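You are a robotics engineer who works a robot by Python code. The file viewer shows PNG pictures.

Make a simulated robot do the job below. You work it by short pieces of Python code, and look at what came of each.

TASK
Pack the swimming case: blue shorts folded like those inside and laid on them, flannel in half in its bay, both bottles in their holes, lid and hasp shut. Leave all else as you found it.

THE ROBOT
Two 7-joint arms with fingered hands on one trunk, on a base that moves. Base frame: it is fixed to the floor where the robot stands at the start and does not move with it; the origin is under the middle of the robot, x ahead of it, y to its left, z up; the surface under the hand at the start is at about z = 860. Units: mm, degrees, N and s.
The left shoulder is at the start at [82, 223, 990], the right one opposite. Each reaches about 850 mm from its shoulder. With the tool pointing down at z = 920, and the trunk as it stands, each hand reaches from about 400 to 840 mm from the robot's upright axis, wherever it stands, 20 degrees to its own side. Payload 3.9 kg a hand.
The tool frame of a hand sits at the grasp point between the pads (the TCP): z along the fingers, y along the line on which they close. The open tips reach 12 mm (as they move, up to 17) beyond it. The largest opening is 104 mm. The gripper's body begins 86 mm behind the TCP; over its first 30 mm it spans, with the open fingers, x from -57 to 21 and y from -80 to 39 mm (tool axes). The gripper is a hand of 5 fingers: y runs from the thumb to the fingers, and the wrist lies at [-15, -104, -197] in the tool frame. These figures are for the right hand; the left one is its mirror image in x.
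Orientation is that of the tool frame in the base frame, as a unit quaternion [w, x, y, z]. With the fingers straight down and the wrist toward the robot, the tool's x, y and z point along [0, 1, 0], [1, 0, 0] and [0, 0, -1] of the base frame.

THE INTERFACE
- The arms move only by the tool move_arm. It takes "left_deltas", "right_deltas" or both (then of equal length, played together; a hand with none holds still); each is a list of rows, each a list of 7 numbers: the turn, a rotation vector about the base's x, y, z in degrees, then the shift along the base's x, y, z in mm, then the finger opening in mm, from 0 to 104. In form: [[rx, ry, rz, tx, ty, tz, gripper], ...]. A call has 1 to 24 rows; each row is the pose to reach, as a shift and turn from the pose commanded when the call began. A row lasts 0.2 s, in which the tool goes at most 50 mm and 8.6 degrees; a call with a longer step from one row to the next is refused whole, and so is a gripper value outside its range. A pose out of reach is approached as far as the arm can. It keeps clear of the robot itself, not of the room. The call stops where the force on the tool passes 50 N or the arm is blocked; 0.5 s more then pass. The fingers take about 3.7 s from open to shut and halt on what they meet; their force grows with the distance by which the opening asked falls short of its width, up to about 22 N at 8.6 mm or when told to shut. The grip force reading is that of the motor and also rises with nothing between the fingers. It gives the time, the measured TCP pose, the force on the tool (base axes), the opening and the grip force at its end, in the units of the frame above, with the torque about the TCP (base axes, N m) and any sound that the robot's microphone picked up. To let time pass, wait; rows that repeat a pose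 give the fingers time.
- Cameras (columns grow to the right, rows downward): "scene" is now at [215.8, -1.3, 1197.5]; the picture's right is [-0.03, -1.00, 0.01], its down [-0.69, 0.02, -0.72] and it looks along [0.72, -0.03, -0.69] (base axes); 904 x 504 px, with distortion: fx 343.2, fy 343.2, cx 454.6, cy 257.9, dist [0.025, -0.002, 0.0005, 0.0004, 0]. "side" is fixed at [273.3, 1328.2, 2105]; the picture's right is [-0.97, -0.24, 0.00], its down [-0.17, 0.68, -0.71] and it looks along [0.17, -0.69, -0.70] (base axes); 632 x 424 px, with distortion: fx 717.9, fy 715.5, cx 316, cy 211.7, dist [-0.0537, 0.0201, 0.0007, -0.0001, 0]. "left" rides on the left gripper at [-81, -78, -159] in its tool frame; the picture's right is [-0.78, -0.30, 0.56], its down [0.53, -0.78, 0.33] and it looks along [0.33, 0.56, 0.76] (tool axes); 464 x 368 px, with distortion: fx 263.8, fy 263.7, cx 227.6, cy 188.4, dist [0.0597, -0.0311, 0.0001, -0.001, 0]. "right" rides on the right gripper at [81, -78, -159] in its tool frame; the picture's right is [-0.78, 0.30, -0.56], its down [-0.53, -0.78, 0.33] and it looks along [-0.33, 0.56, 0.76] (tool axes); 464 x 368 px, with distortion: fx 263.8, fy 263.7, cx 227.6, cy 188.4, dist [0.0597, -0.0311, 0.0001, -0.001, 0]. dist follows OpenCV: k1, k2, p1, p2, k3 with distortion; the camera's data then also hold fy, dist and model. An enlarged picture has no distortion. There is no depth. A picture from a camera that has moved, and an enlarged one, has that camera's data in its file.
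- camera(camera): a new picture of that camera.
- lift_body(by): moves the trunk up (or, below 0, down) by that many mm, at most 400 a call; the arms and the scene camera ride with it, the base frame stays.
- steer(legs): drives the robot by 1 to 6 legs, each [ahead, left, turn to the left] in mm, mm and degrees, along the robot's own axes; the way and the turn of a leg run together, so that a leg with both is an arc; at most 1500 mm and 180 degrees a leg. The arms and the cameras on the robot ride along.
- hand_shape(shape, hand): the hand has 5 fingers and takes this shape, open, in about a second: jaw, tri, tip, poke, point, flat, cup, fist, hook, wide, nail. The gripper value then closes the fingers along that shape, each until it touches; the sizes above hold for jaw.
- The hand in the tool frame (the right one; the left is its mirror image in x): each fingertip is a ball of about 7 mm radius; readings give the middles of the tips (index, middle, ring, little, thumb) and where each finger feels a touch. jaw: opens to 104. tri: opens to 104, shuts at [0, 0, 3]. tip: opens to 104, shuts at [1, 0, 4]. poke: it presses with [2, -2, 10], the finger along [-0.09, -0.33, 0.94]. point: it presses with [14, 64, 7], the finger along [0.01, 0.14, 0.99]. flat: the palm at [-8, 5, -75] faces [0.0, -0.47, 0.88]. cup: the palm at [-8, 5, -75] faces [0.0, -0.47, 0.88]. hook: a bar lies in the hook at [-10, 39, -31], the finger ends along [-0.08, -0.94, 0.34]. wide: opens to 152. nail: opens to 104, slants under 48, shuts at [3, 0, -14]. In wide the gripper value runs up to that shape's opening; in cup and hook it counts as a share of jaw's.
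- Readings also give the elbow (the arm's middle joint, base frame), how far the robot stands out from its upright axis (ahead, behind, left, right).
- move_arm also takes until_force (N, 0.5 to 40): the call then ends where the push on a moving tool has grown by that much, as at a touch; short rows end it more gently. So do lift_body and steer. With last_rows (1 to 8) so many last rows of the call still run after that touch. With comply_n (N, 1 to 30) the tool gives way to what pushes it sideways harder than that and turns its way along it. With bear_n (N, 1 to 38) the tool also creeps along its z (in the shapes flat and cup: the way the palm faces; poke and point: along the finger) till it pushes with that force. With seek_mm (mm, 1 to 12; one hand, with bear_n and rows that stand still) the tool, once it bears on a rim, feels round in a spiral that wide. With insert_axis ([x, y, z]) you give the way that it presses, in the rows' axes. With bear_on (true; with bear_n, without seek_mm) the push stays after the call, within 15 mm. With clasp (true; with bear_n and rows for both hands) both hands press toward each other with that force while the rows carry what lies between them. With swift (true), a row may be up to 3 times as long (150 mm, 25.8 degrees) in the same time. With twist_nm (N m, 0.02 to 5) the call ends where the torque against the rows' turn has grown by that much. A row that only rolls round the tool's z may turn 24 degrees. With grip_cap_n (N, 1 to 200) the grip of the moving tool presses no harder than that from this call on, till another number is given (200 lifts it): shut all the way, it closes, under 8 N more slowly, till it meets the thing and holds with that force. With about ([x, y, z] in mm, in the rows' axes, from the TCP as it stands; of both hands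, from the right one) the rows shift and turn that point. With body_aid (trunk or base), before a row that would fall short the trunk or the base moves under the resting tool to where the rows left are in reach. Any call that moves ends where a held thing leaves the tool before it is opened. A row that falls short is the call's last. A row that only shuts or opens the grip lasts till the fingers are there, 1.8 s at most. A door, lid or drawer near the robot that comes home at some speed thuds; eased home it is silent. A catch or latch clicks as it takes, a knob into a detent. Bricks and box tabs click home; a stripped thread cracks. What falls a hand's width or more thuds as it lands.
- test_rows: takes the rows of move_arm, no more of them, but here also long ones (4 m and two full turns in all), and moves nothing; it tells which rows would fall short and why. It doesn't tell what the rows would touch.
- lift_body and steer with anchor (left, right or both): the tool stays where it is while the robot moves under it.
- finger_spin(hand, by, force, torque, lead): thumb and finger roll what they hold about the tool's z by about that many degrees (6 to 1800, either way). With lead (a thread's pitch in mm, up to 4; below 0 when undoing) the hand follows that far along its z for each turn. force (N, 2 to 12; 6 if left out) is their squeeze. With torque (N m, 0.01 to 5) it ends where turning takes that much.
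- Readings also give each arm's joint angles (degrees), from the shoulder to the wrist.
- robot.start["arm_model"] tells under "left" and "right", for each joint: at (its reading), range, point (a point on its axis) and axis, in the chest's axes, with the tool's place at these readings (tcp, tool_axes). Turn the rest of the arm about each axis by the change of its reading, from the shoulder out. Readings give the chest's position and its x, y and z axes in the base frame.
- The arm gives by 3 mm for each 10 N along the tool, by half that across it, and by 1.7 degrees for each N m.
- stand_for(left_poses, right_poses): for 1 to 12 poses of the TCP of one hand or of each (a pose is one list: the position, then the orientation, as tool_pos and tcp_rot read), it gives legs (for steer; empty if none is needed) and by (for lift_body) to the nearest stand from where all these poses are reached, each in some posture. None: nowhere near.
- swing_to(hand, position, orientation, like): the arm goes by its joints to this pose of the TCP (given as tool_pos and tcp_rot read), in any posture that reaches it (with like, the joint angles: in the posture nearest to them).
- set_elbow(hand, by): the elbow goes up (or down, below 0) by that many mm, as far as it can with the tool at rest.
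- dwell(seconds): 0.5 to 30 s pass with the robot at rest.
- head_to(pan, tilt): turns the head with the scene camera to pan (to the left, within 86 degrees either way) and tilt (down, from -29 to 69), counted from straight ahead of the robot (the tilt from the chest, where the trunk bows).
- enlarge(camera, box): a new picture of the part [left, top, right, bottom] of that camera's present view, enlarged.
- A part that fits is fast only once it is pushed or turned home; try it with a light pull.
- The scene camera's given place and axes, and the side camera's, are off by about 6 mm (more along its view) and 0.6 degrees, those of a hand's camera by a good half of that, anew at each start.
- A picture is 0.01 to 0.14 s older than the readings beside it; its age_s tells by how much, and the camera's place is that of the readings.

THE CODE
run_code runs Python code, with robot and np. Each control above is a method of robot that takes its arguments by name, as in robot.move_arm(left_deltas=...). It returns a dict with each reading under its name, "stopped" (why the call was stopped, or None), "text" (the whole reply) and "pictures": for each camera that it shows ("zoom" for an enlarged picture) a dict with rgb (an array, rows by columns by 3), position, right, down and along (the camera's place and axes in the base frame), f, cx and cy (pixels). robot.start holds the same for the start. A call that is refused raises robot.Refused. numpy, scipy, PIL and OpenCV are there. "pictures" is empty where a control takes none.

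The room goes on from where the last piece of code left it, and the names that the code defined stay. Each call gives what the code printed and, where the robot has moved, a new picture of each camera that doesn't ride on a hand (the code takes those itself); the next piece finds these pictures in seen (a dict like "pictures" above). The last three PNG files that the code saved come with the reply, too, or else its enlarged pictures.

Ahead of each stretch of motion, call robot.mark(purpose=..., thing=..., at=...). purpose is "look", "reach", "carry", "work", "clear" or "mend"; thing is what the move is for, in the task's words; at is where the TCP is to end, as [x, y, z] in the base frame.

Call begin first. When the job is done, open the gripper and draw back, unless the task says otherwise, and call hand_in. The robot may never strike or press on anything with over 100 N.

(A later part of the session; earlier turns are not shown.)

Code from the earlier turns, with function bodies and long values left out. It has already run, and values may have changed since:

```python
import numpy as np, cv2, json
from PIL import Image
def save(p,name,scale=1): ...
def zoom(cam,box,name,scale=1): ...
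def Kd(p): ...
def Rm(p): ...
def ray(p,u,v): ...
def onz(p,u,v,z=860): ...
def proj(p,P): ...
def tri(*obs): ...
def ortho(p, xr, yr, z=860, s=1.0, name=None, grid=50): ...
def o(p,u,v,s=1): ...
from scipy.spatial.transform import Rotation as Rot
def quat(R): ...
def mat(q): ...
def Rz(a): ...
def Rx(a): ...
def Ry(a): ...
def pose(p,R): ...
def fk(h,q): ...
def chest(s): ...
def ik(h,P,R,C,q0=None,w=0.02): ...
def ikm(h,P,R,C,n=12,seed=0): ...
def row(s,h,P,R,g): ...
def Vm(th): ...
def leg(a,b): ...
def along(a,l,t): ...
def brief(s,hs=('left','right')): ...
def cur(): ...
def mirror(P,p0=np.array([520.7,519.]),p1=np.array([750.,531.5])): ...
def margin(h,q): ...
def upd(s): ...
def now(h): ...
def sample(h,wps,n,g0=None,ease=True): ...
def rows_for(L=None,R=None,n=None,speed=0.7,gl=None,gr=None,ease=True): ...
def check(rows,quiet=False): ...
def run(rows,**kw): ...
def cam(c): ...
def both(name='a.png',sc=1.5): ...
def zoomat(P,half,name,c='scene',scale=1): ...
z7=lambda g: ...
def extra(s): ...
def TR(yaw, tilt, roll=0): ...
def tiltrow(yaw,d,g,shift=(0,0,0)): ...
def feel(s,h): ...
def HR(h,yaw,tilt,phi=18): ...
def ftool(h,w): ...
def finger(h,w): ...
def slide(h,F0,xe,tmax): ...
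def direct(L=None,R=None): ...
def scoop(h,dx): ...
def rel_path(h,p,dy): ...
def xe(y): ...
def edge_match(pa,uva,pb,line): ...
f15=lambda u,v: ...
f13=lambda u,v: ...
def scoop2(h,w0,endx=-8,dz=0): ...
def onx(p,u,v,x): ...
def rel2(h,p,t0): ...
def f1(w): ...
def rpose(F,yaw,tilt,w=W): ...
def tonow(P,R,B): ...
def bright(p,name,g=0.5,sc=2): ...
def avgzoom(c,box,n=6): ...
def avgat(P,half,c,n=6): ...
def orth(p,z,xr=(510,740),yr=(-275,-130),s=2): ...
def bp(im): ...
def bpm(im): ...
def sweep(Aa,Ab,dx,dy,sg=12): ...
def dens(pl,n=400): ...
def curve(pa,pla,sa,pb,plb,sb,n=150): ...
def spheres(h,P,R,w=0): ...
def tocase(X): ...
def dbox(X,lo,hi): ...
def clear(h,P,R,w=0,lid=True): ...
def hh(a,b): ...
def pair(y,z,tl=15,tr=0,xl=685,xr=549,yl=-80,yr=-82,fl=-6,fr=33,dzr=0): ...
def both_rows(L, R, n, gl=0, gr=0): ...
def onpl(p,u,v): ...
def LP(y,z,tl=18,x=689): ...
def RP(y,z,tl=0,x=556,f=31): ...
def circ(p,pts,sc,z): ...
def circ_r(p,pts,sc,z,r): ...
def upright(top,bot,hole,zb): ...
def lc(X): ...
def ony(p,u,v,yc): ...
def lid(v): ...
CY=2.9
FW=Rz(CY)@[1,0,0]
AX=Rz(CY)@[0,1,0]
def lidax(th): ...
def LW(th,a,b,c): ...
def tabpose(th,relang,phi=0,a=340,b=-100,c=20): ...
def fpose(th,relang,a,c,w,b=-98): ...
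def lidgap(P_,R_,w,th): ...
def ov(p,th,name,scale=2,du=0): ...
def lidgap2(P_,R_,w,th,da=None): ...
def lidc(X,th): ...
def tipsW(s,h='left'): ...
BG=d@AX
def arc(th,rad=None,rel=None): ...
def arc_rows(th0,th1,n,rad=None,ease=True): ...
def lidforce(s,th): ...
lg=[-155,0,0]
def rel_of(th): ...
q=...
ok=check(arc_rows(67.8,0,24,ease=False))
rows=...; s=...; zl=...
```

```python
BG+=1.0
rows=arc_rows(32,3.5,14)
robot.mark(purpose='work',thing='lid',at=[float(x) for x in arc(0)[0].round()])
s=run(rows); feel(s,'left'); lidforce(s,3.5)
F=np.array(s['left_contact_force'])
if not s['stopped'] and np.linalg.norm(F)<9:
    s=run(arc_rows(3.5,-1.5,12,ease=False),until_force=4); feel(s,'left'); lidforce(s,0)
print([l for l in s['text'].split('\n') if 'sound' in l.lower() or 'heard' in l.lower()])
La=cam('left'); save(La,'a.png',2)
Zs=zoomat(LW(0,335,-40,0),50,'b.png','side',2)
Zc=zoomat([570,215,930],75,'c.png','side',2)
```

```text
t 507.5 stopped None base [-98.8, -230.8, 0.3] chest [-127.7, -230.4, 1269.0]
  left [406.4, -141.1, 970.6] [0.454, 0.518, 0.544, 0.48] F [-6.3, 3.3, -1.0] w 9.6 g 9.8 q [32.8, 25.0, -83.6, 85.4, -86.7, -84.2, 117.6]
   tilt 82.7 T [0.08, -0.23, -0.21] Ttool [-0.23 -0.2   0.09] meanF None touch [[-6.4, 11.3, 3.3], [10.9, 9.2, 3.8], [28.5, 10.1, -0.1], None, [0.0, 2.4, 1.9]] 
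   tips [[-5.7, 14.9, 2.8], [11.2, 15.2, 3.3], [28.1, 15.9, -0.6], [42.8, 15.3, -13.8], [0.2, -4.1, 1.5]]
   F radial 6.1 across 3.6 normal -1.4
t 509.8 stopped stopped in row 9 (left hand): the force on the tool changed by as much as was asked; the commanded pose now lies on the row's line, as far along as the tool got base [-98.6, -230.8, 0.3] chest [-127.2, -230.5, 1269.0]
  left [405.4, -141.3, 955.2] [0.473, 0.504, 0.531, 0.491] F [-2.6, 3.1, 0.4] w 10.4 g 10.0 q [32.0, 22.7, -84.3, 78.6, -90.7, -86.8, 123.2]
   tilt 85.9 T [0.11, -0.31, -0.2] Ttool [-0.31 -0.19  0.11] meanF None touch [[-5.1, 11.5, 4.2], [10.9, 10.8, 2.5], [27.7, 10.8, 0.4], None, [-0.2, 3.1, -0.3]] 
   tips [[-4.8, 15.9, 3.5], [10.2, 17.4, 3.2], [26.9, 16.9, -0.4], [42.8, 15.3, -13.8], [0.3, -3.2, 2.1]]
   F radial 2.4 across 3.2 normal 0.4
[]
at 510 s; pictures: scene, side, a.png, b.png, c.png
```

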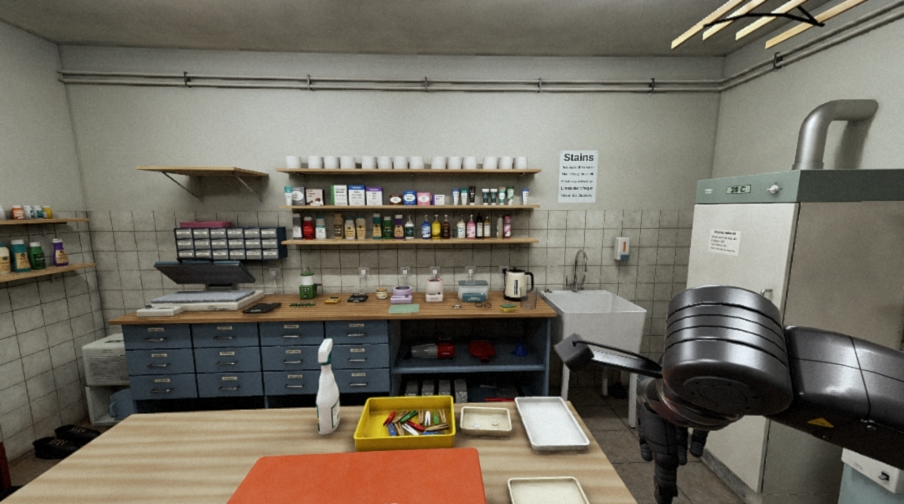

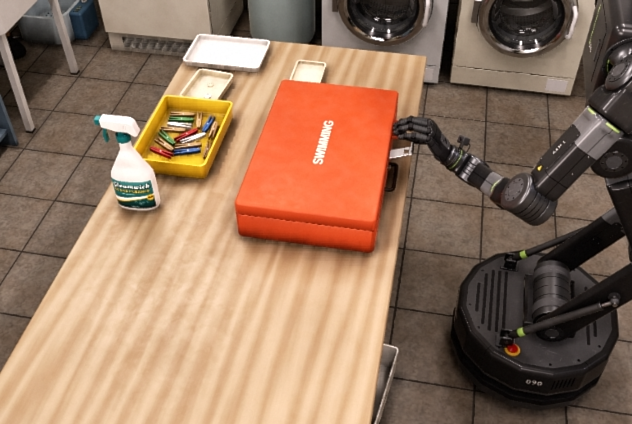

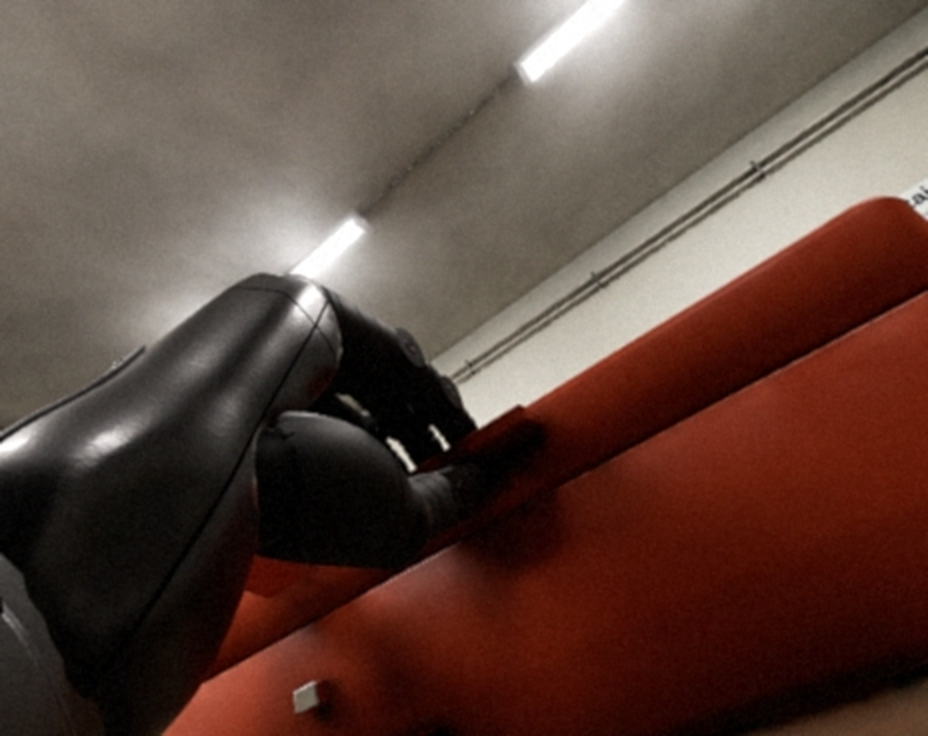

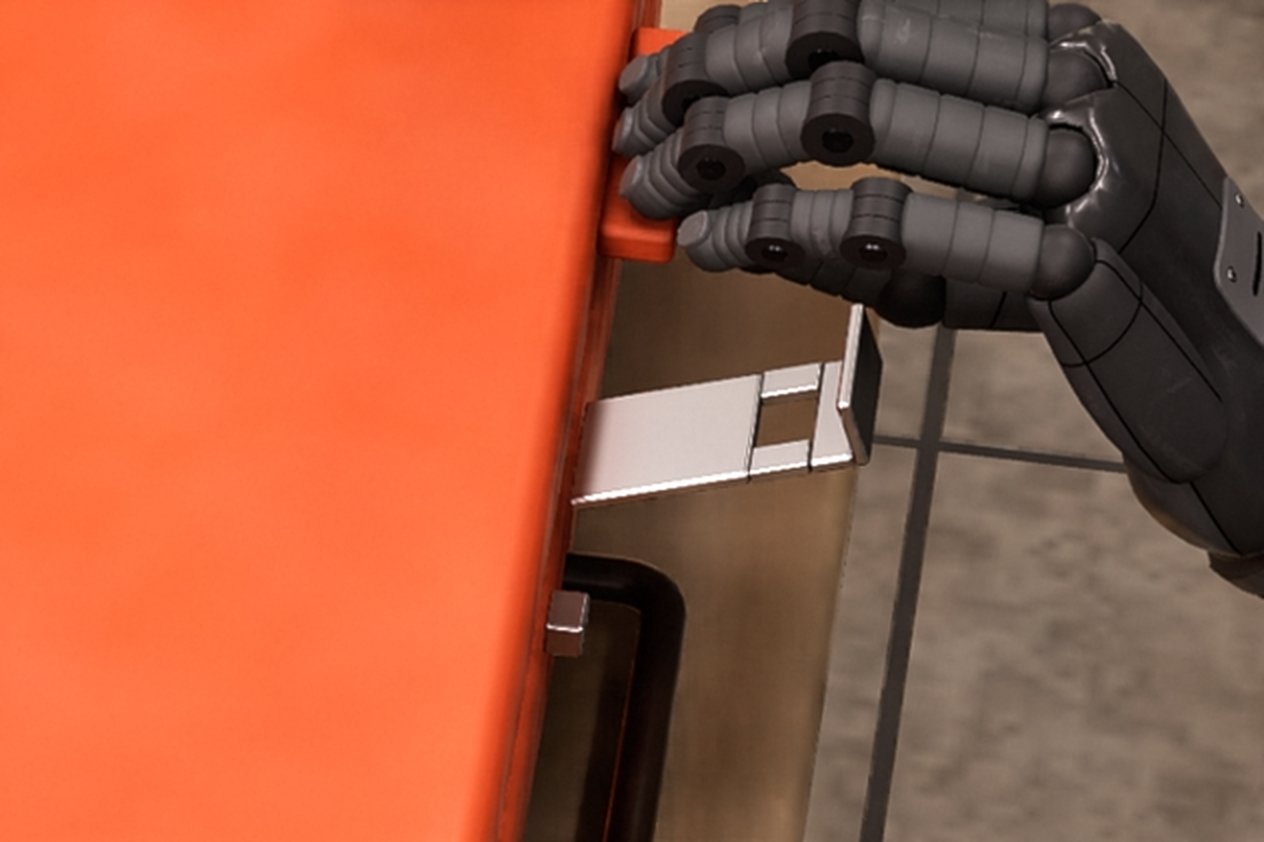

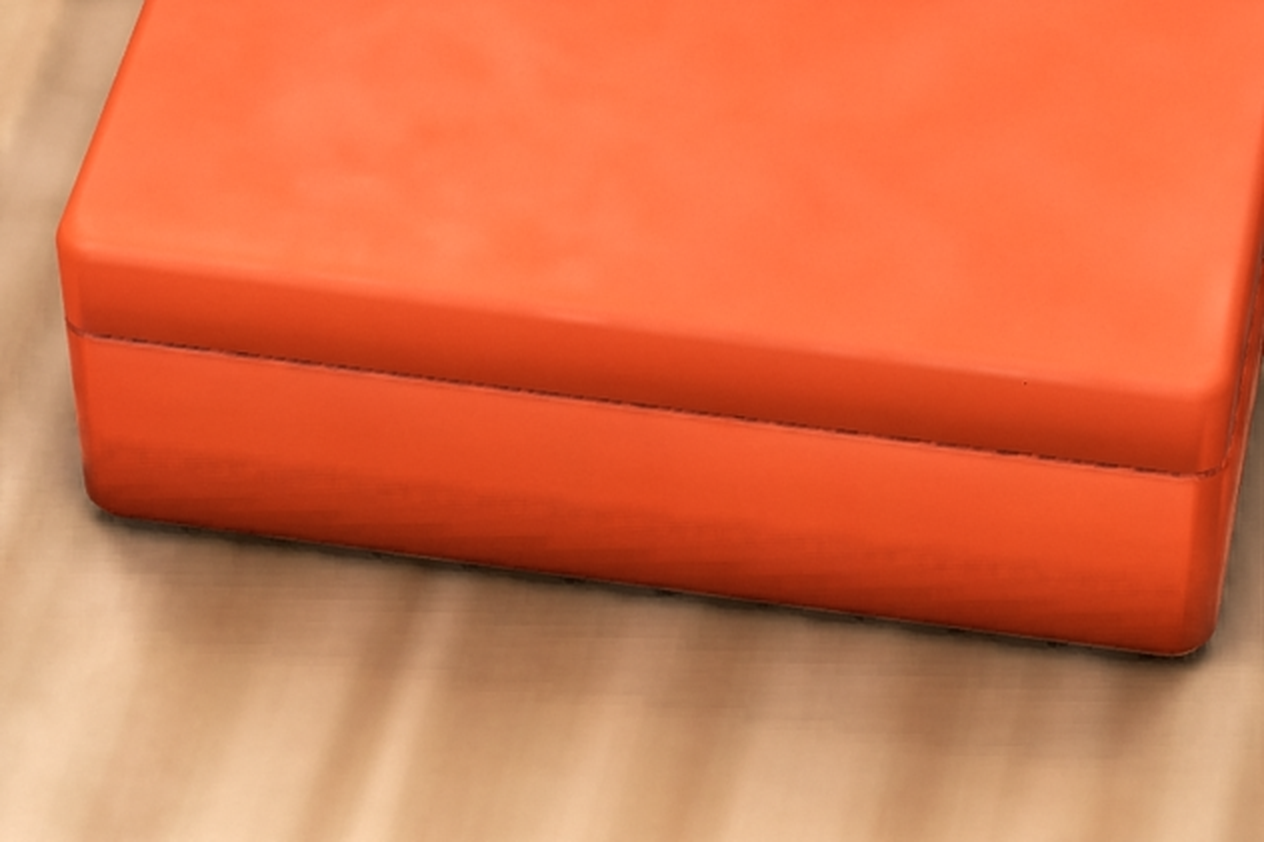

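```python
robot.mark(purpose='look',thing='hasp',at=[float(x) for x in now('left')[0].round()])
s=upd(robot.head_to(pan=15,tilt=45)); brief(s,['left'])
Z=avgat([395,-60,945],60,'scene',6); save(Z,'a.png',1.4)
Zs=avgat([390,-46,940],32,'side',6); save(Zs,'b.png',2)
zl=avgat([400,-46,935],90,'left',6); save(bright(zl) if False else zl,'c.png',2)
T=tipsW(s); print(T.round(1)); print((proj(Z,T)*1.4).round()); print((proj(Zs,T)*2).round())
```

```text
t 511.2 stopped None base [-98.8, -230.8, 0.3] chest [-127.3, -230.6, 1269.0]
  left [405.4, -141.3, 955.2] [0.472, 0.504, 0.531, 0.49] F [-3.0, 3.2, 0.6] w 10.4 g 9.6 q [32.0, 22.7, -84.3, 78.6, -90.6, -86.8, 123.1]
[[ 410.3 -145.8  970.8]
 [ 409.4 -130.8  972.2]
 [ 405.  -114.3  971.9]
 [ 390.8  -99.   971.2]
 [ 407.2 -140.9  951.9]]
[[1100.  299.]
 [1020.  282.]
 [ 927.  283.]
 [ 828.  326.]
 [1066.  372.]]
[[ 628. -249.]
 [ 617. -188.]
 [ 631. -104.]
 [ 721.  -12.]
 [ 633. -110.]]
at 511 s; pictures: scene, side, a.png, b.png, c.png
```

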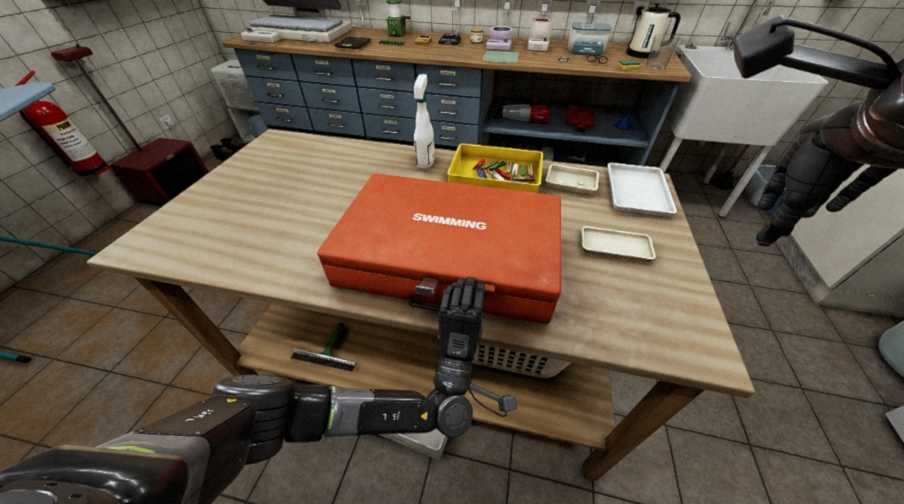

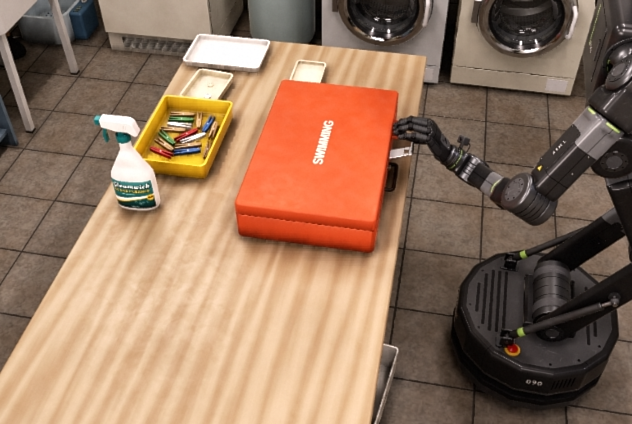

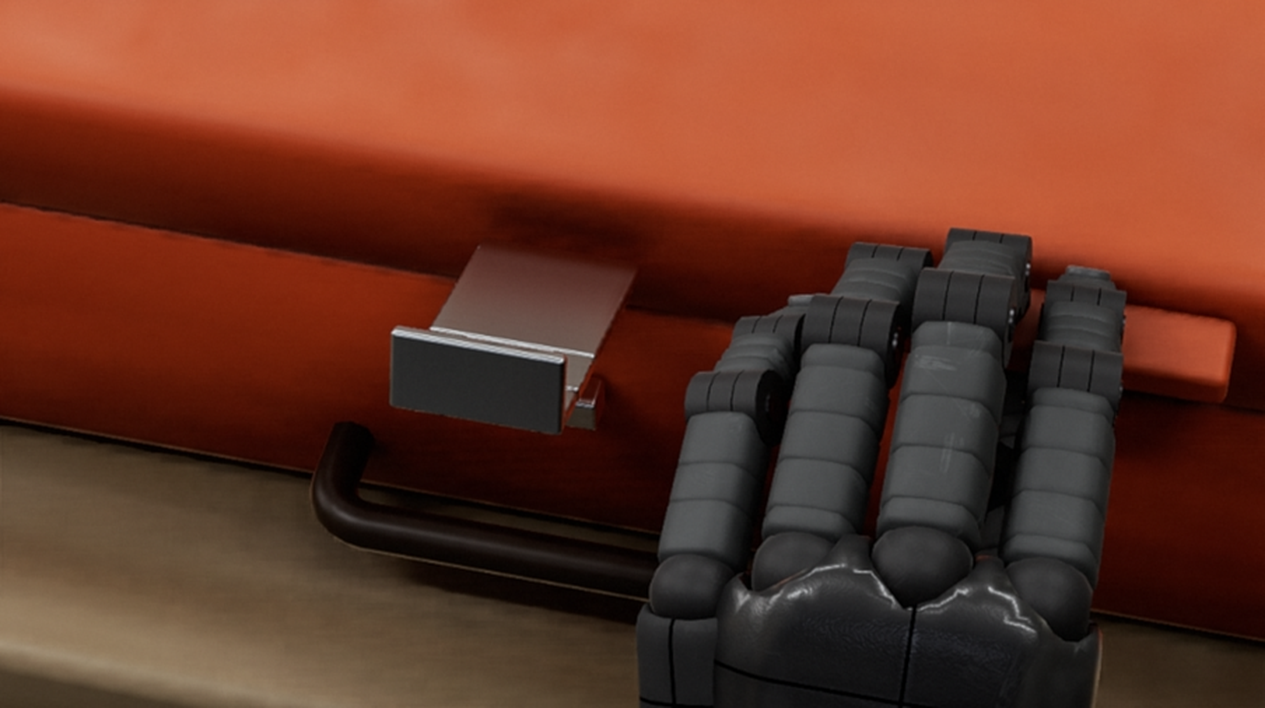

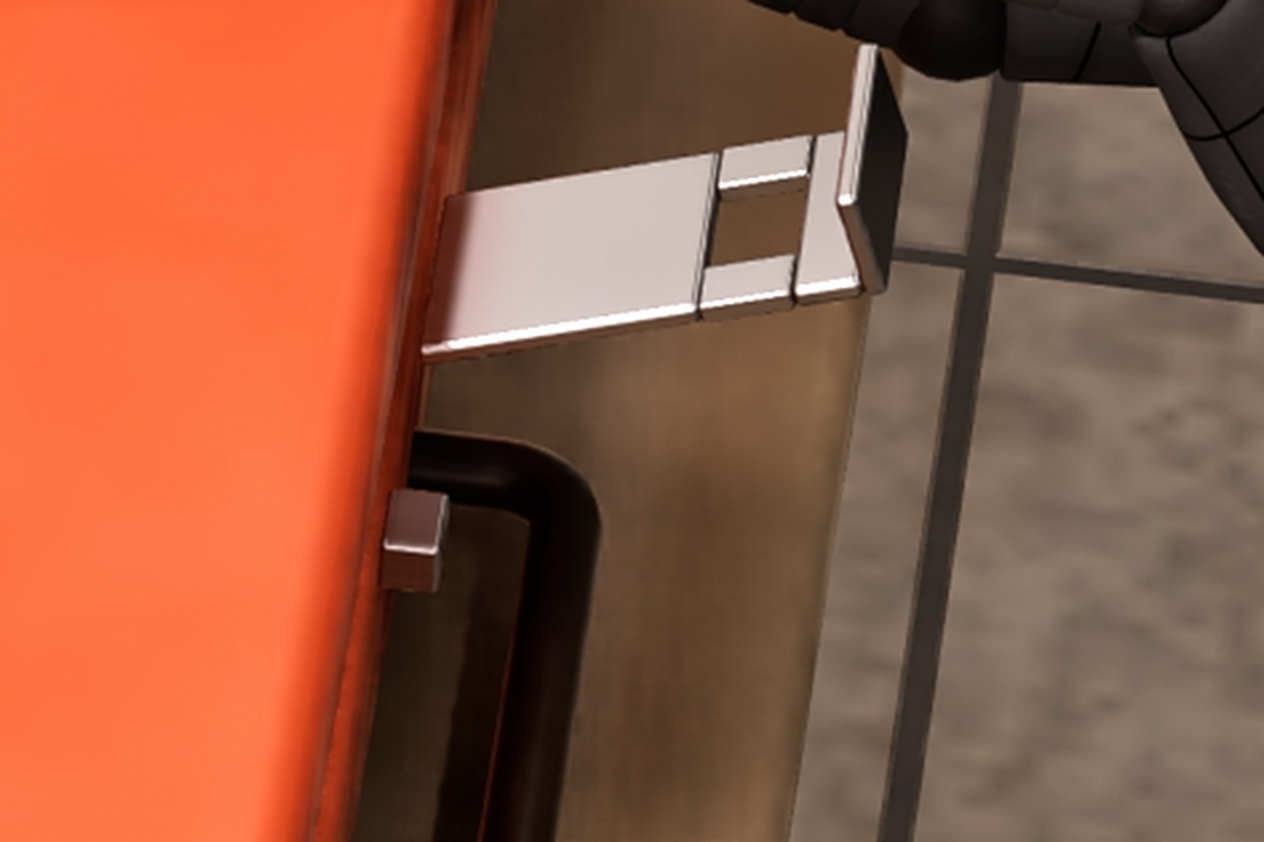

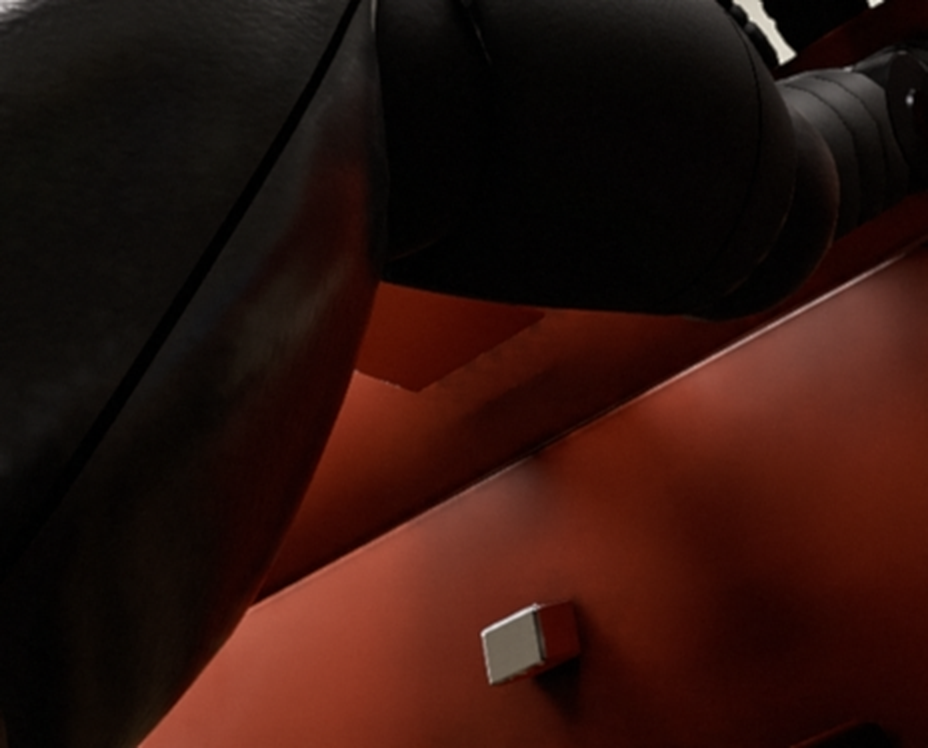

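```python
def sc(u,v): return o(Z,u+13,v+5,1.4)
def sd(u,v,du=0,dv=0): return o(Zs,u+du,v+dv,2)
def lf(u,v): return o(zl,u,v,2)
HLp,e=tri(sc(480,250),lf(417,390)); print('hinge L',HLp,e, proj(Zs,HLp)*2)
HRp,e=tri(sc(637,272),lf(545,315)); print('hinge R',HRp,e, proj(Zs,HRp)*2)
X,e=tri(sc(594,430),lf(545,668)); print('staple outer bottom right',X,e,proj(Zs,X)*2)
off=(proj(Zs,HLp)[0]*2-[424,358]+proj(Zs,HRp)[0]*2-[447,205])/2; print(off)
for n,a,b in (('tip top L',(394,330),(846,203)),('tip top R',(565,356),(868,47)),('end bottom L',(389,405),(880,293)),('end bottom R',(560,433),(907,135)),('win R',(594,357),(718,153))):
    print(n,tri(sc(*a),sd(*b,*off)))
print('staple top outer L',tri(sd(438,548,*off),lf(482,630)))
print('staple top outer R',tri(sd(447,495,*off),lf(537,603)))
print('handle corner',onz(*sc(330,525),880), onz(*sd(565,500,*off),880))
print('tab',T[0], tri(sc(1228,370),o(La,522,406,2)))
```

```text
hinge L [406.5 -28.9 953.7] [1.0, 1.0] [[502.84762482 415.4944678 ]]
hinge R [408.5 -59.7 953.9] [0.8, 0.8] [[526.27953673 260.11588007]]
staple outer bottom right [405.  -49.8 906.3] [0.3, 0.3] [[512.60899288 593.64466387]]
[79.06358077 56.30517394]
tip top L (array([356.3, -31.3, 987.3]), [0.2, 0.2])
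tip top R (array([358.1, -62.3, 987.6]), [0.1, 0.1])
end bottom L (array([350.6, -31.4, 973.6]), [0.4, 0.4])
end bottom R (array([351.8, -62.8, 974. ]), [0.0, 0.0])
win R (array([375.1, -61.5, 967.5]), [0.1, 0.1])
staple top outer L (array([403.7, -39.4, 914.4]), [0.5, 0.5])
staple top outer R (array([404.4, -50.7, 914.2]), [0.9, 0.9])
handle corner [386.66055236   2.52310068 880.        ] [392.21349483 -91.78360131 880.        ]
tab [ 410.26167345 -145.76945401  970.83611564] (array([ 405.2, -173.7,  964. ]), [0.2, 0.2])
at 511 s; pictures: none, as the robot has not moved
```

```python
HH=np.array([407.5,-44.5,954.]); UZ=np.array([0,0,1.])
def hax(al):
    t=np.radians(al); return -np.sin(t)*FW-np.cos(t)*UZ, -np.cos(t)*FW+np.sin(t)*UZ
BALL=np.array([-2.6,0.3,3.4])
def tau_of(al): return np.interp(al,[-10,0,50,110],[72,72,60,42])
def hasp_pose(al,r=27,n=8.5,tau=None):
    d,nn=hax(al); R=HR('left',CY,tau_of(al) if tau is None else tau,0)
    return HH+r*d+n*nn-R@BALL,R
P0,R0=now('left')
Pp,Rp=hasp_pose(109.4); Pp=Pp+[-8,0,68]
w=[(P0-3*FW,R0,26),(P0-28*FW+[0,0,3],R0,36),(P0-42*FW+[0,4,50],HR('left',CY,68,0),36),(Pp+[-8,-40,0],HR('left',CY,50,0),36),(Pp,Rp,36)]
q=np.array(s['left_joint angles'])
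for P,R in [x[:2] for x in w]+[hasp_pose(a) for a in (109,80,50,20,0)]:
    q,e,er,pts=ik('left',P,R,chest(s),q); print(P.round(),q.round(),round(e,1),round(er,1),'elbow',pts[3].round(),'wrist',pts[5].round())
r1=direct(L=[(P0-0.7*FW,R0,16),(P0-1.5*FW,R0,22),(P0-3*FW,R0,27)])['left_deltas']
r2=rows_for(L=w[1:],n=14,gl=28)['left_deltas']
r2[0][3]=min(r2[0][3],-7)
rows={'left_deltas':r1+r2}; print(np.array(rows['left_deltas']).round(1))
# clearance of the hand from hasp / tab / lid
def casegap(X,r):
    Y=np.stack([(X-HH)@FW,(X-HH)@AX,X[:,2]],1)
    B={'case':((5.5,-255,860),(330,255,972)),'tab':((-10,-130,957),(6,-60,965.5)),'hasp':((-58,-16,950),(0,16,989))}
    return {k:round(float((dbox(Y,*v)-r).min()),1) for k,v in B.items()}
for rw in rows['left_deltas']:
    P=P0+rw[3:6]; R=Rot.from_rotvec(rw[:3],degrees=True).as_matrix()@R0
    print(casegap(*spheres('left',P,R,rw[6])))
check(rows)
```

```text
[ 402. -141.  955.] [ 32.  23. -84.  79. -91. -87. 123.] 0.0 0.0 elbow [  75.  101. 1008.] wrist [ 198. -136.  865.]
[ 377. -143.  958.] [ 30.  25. -85.  84. -92. -89. 120.] 0.0 0.0 elbow [  64.  110. 1005.] wrist [ 173. -138.  868.]
[ 363. -139. 1005.] [ 33.  33. -83. 111. -69. -83.  98.] 0.0 0.0 elbow [  66.  154. 1031.] wrist [ 141. -136.  982.]
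[ 366.  -83. 1041.] [ 40.  46. -76. 129. -37. -81.  87.] 0.0 0.0 elbow [  69.  213. 1087.] wrist [ 148.  -79. 1088.]
[ 374.  -43. 1041.] [ 43.  54. -72. 131. -22. -76.  86.] 0.0 0.0 elbow [  57.  245. 1122.] wrist [ 164.  -39. 1117.]
[382. -43. 973.] [ 38.  51. -76. 121. -32. -71.  94.] 0.0 0.0 elbow [  49.  234. 1098.] wrist [ 172.  -39. 1049.]
[377. -43. 960.] [ 33.  49. -79. 117. -49. -72. 102.] 0.0 0.0 elbow [  38.  228. 1082.] wrist [ 157.  -40. 1003.]
[378. -43. 945.] [ 31.  46. -81. 108. -64. -74. 112.] 0.0 0.0 elbow [  36.  215. 1065.] wrist [155. -40. 953.]
[387. -43. 933.] [ 30.  43. -83.  99. -74. -77. 120.] 0.0 0.0 elbow [  40.  200. 1052.] wrist [164. -39. 913.]
[396. -43. 928.] [ 31.  40. -84.  93. -79. -79. 125.] 0.0 0.0 elbow [  46.  187. 1044.] wrist [175. -39. 889.]
[[  0.    0.    0.   -0.7  -0.    0.   16. ]
 [  0.    0.    0.   -1.5  -0.1   0.   22. ]
 [  0.    0.    0.   -3.   -0.2   0.   27. ]
 [  0.    0.    0.  -14.9  -0.8   0.9  31.4]
 [  0.    0.    0.  -27.9  -1.4   3.   35.9]
 [ -0.1   3.2   0.  -32.6  -1.3   7.9  36. ]
 [ -0.2   6.9   0.1 -36.8  -0.9  17.2  36. ]
 [ -0.3  10.9   0.1 -39.9  -0.1  29.8  36. ]
 [ -0.4  15.1   0.2 -41.6   1.   42.9  36. ]
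 [ -0.5  19.4   0.2 -41.9   3.   53.8  36. ]
 [ -0.7  23.7   0.2 -41.6  11.8  65.2  36. ]
 [ -0.9  27.9   0.2 -41.   25.8  75.8  36. ]
 [ -1.1  31.9   0.2 -40.2  42.   83.2  36. ]
 [ -1.3  35.6   0.2 -39.2  57.2  86.1  36. ]
 [ -1.5  38.8   0.2 -37.1  71.8  86.1  36. ]
 [ -1.6  41.5   0.1 -33.9  86.3  86.1  36. ]
 [ -1.7  43.6   0.1 -31.2  98.1  86.1  36. ]]
{'case': 1.2, 'tab': -6.6, 'hasp': 24.1}
{'case': 1.8, 'tab': -3.6, 'hasp': 24.1}
{'case': 3.2, 'tab': -1.1, 'hasp': 24.1}
{'case': 15.3, 'tab': 5.6, 'hasp': 24.9}
{'case': 28.8, 'tab': 17.5, 'hasp': 27.2}
{'case': 33.4, 'tab': 23.1, 'hasp': 27.3}
{'case': 39.6, 'tab': 30.4, 'hasp': 29.7}
{'case': 47.5, 'tab': 33.7, 'hasp': 32.7}
{'case': 52.8, 'tab': 37.8, 'hasp': 39.5}
{'case': 56.0, 'tab': 42.9, 'hasp': 46.4}
{'case': 60.4, 'tab': 49.4, 'hasp': 52.0}
{'case': 65.6, 'tab': 56.7, 'hasp': 48.8}
{'case': 70.0, 'tab': 62.8, 'hasp': 38.3}
{'case': 71.9, 'tab': 68.3, 'hasp': 30.2}
{'case': 71.1, 'tab': 73.5, 'hasp': 25.0}
{'case': 69.3, 'tab': 80.0, 'hasp': 25.0}
{'case': 67.7, 'tab': 86.5, 'hasp': 25.6}
TEST: every row is in reach
left fingertips at the last pose, as now bent (base frame): [[391.0, -48.0, 1049.0], [391.0, -32.0, 1050.0], [387.0, -16.0, 1051.0], [377.0, -2.0, 1060.0], [376.0, -44.0, 1037.0]]
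at 511 s; pictures: scene, side
```

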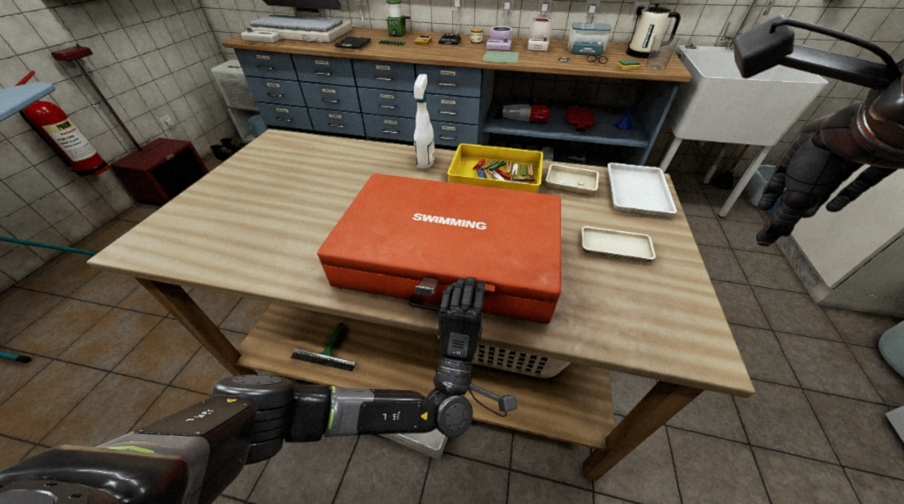

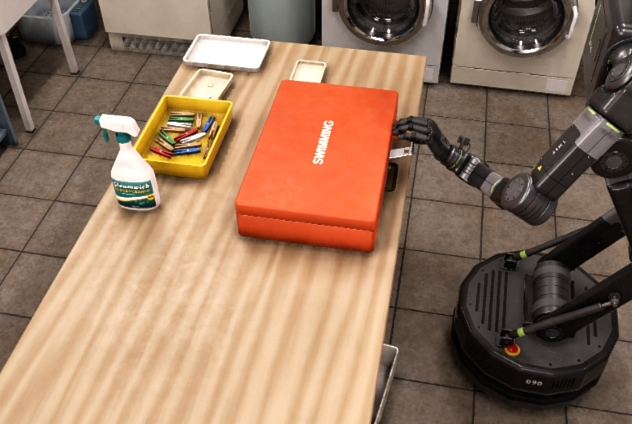

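```python
rows={'left_deltas':[[0,0,0,0,0,0,24],[0,0,0,-5,-0.3,0,28]]+r2}
robot.mark(purpose='clear',thing='lid',at=[float(x) for x in Pp.round()])
s=run(rows); 
if not s['stopped']:
    robot.mark(purpose='reach',thing='hasp',at=[float(x) for x in hasp_pose(109.4)[0].round()])
    s=upd(robot.hand_shape(shape='poke',hand='left')); brief(s,['left']); feel(s,'left')
Z=avgat([385,-45,1000],70,'scene',4); save(Z,'a.png',1.4)
Zs=avgat([370,-46,1000],60,'side',4); save(Zs,'b.png',2)
La=cam('left'); save(La,'c.png',2)
```

```text
t 516.3 stopped None base [-98.8, -230.8, 0.3] chest [-126.7, -230.1, 1269.6]
  left [376.8, -44.2, 1040.4] [0.247, 0.643, 0.676, 0.261] F [-1.1, 1.2, 0.0] w 35.5 g 0.1 q [37.7, 51.8, -65.6, 131.0, -22.6, -74.7, 81.8]
t 517.9 stopped None base [-98.8, -230.8, 0.3] chest [-126.7, -230.1, 1269.6]
  left [376.7, -44.0, 1040.4] [0.247, 0.643, 0.676, 0.261] F [-1.0, 1.4, -0.1] w 0.0 g 0.0 q [37.7, 51.8, -65.6, 131.0, -22.7, -74.7, 81.8]
   tilt 42.1 T [-0.06, -0.09, -0.2] Ttool [-0.09 -0.18  0.1 ] meanF None touch None 
   tips [[-1.2, 6.6, 5.3], [8.5, -4.3, -41.1], [25.4, -8.7, -50.1], [38.3, -8.2, -54.1], [-10.5, 0.0, -38.2]]
at 518 s; pictures: scene, side, a.png, b.png, c.png
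```

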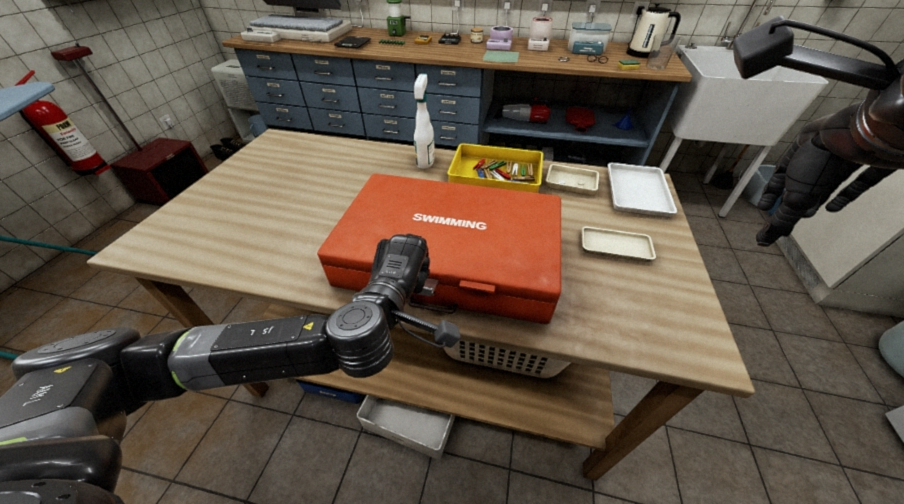

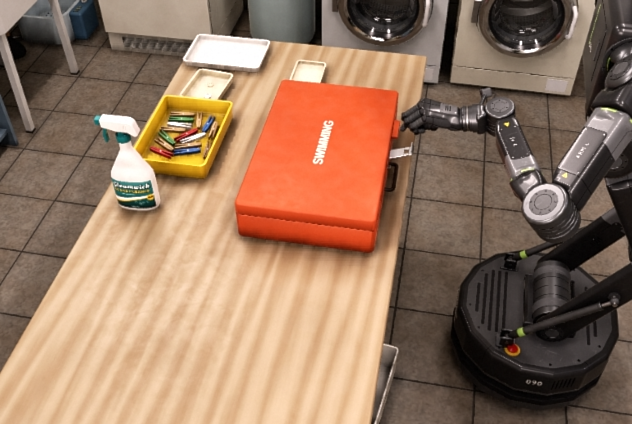

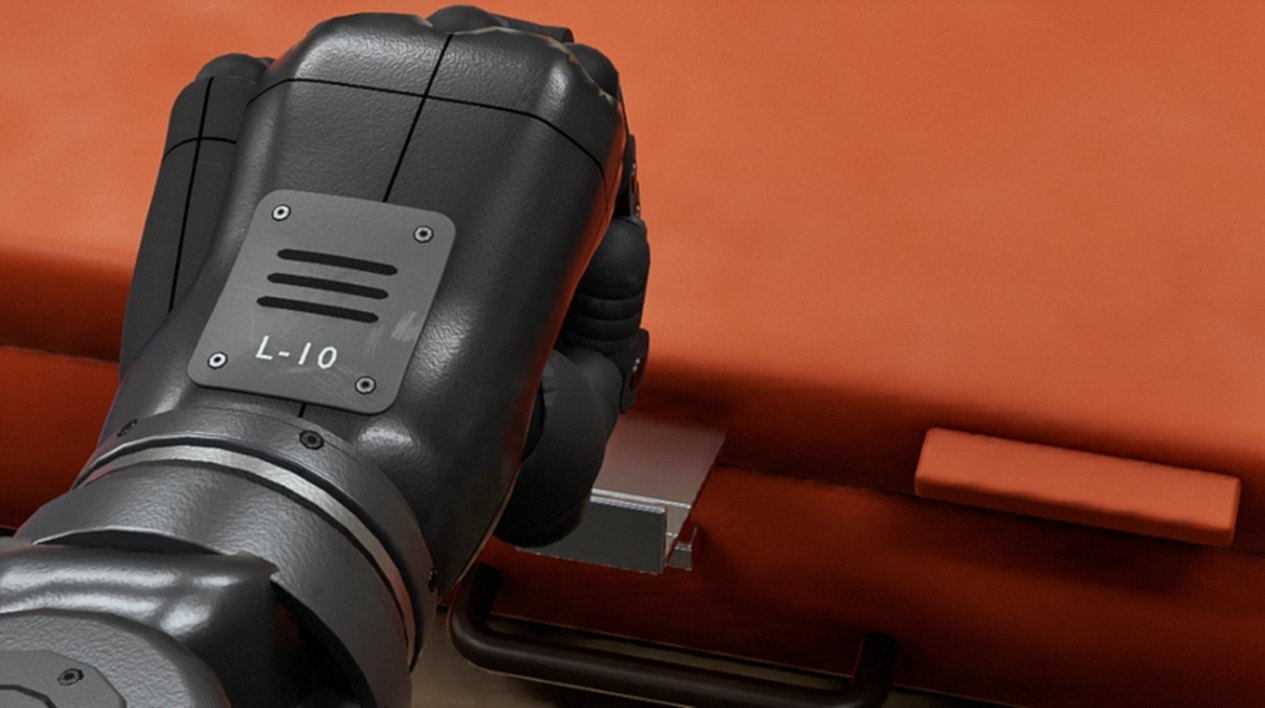

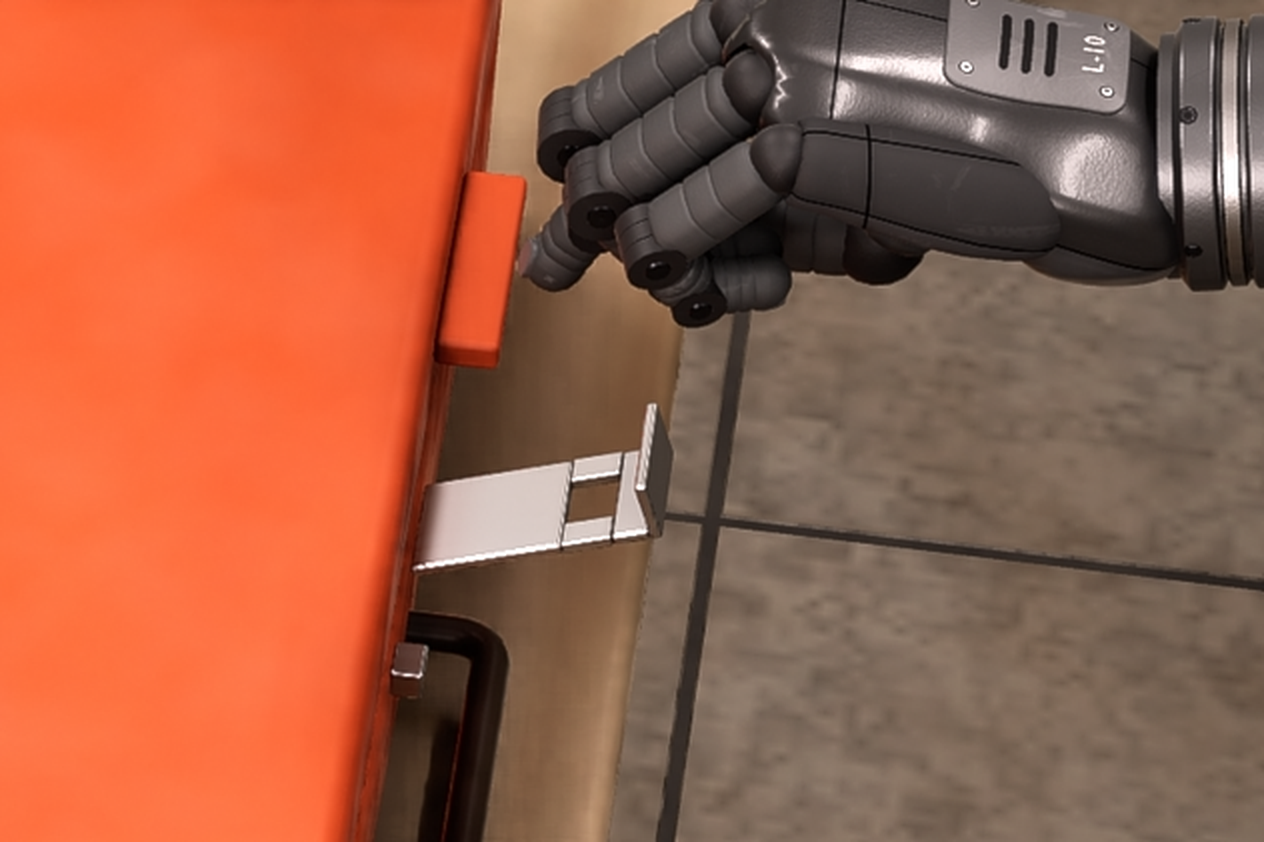

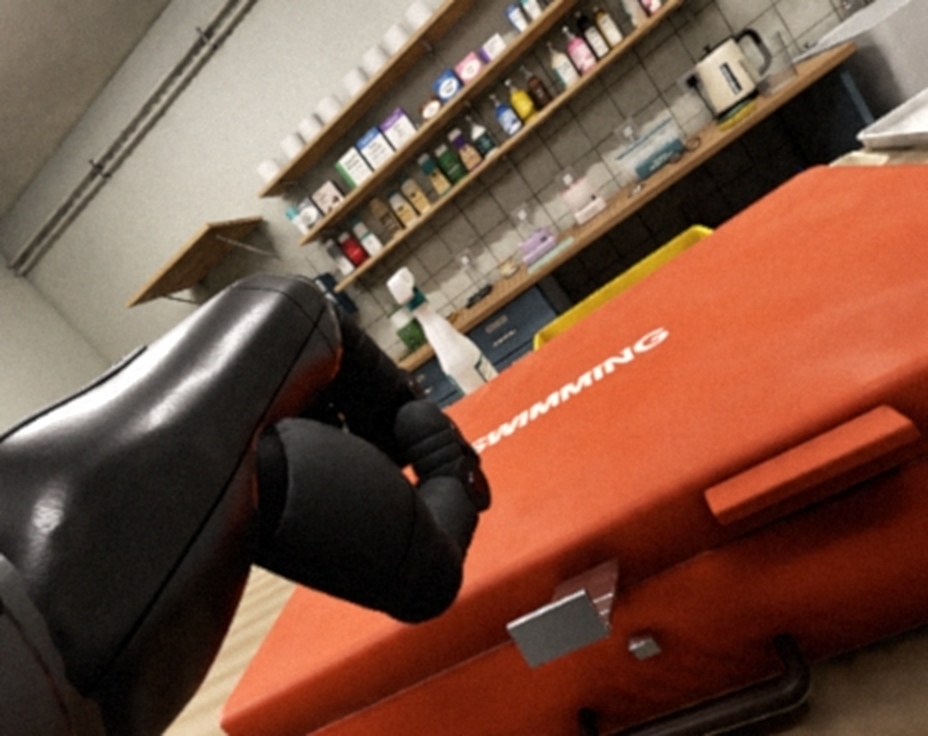

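```python
r_=robot.camera(camera='left'); print([k for k in r_ if 'tips' in k], r_.get('left_fingertips'))
P,R=now('left')
PK=np.array([[-1.2,6.6,5.3,7],[-2,14,-13,8.5],[-6,27,-35,10],[10,0,-21,9],[11,28,-28,10],[8.5,-4.3,-41,7],[27,0,-30,9],[28,25,-36,10],[25.4,-8.7,-50,7],[41,-4,-37,8],[44,18,-44,9],[38.3,-8.2,-54,7],[-10.5,0,-38.2,7],[-12,-22,-38,9],[-6,-42,-48,12],[0,-58,-80,20]])
X=PK[:,:3]@R.T+P
im=np.array(Image.fromarray(np.asarray(Zs['rgb']).astype(np.uint8)).resize((1264,842),Image.LANCZOS))
uv=proj(Zs,X)*2-(proj(Zs,HLp)[0]*2-[414,572])
for (u,v),r in zip(uv,PK[:,3]): cv2.circle(im,(int(u),int(v)),int(r*3.9),(0,255,255),1)
Image.fromarray(im).save('a.png')
BALL=PK[0,:3]
def tau_of(al): return np.interp(al,[-10,0,40,80,110],[68,68,50,30,20])
def haspgap(P,R,al):
    X=PK[:,:3]@R.T+P; d,n=hax(al); Y=np.stack([(X-HH)@d,(X-HH)@AX,(X-HH)@n],1)
    g1=dbox(Y,(57,-16,-1.5),(60,16,15))-PK[:,3]; g2=dbox(Y,(0,-16,-1.5),(60,16,1.5))-PK[:,3]
    Y2=np.stack([(X-HH)@FW,(X-HH)@AX,X[:,2]],1)
    g3=dbox(Y2,(5.5,-255,860),(330,255,972))-PK[:,3]; g4=dbox(Y2,(-25,-55,872),(6,55,886))-PK[:,3]
    return 'tip',int(g1.argmin()),g1.min().round(1),'plate',g2[1:].min().round(1),'case',int(g3.argmin()),g3.min().round(1),'handle',g4.min().round(1)
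q=np.array(s['left_joint angles'])
for a in (109.4,100,85,70,50,30,15,0,-5):
    P,R=hasp_pose(a,r=26); q,e,er,pts=ik('left',P,R,chest(s),q); print(a,P.round(),q.round(),round(e,1),haspgap(P,R,a))
```

```text
[] None
109.4 [378. -45. 973.] [ 42.  49. -65. 123.   4. -74.  74.] 0.0 ('tip', 3, np.float64(4.2), 'plate', np.float64(14.1), 'case', 0, np.float64(20.2), 'handle', np.float64(77.7))
100 [375. -45. 969.] [ 40.  50. -65. 124.  -2. -73.  76.] 0.0 ('tip', 3, np.float64(7.2), 'plate', np.float64(16.3), 'case', 0, np.float64(22.6), 'handle', np.float64(73.9))
85 [373. -45. 962.] [ 36.  50. -67. 124. -11. -71.  80.] 0.0 ('tip', 3, np.float64(11.9), 'plate', np.float64(18.2), 'case', 0, np.float64(25.1), 'handle', np.float64(67.2))
70 [372. -45. 954.] [ 32.  50. -68. 122. -24. -69.  86.] 0.0 ('tip', 3, np.float64(15.8), 'plate', np.float64(18.1), 'case', 0, np.float64(25.8), 'handle', np.float64(60.1))
50 [374. -45. 943.] [ 28.  48. -71. 117. -43. -68.  96.] 0.0 ('tip', 3, np.float64(20.3), 'plate', np.float64(17.4), 'case', 0, np.float64(23.9), 'handle', np.float64(50.8))
30 [379. -45. 933.] [ 26.  46. -73. 110. -59. -68. 106.] 0.0 ('tip', 0, np.float64(24.0), 'plate', np.float64(16.0), 'case', 0, np.float64(18.9), 'handle', np.float64(42.7))
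15 [385. -44. 928.] [ 25.  43. -75. 103. -70. -70. 114.] 0.0 ('tip', 0, np.float64(24.0), 'plate', np.float64(14.5), 'case', 0, np.float64(13.4), 'handle', np.float64(38.1))
0 [392. -44. 924.] [ 25.  40. -76.  96. -78. -73. 121.] 0.0 ('tip', 0, np.float64(24.0), 'plate', np.float64(12.7), 'case', 0, np.float64(7.0), 'handle', np.float64(35.0))
-5 [394. -44. 923.] [ 25.  40. -76.  96. -78. -73. 121.] 0.0 ('tip', 0, np.float64(24.0), 'plate', np.float64(11.4), 'case', 0, np.float64(4.7), 'handle', np.float64(34.4))
at 518 s; pictures: a.png
```

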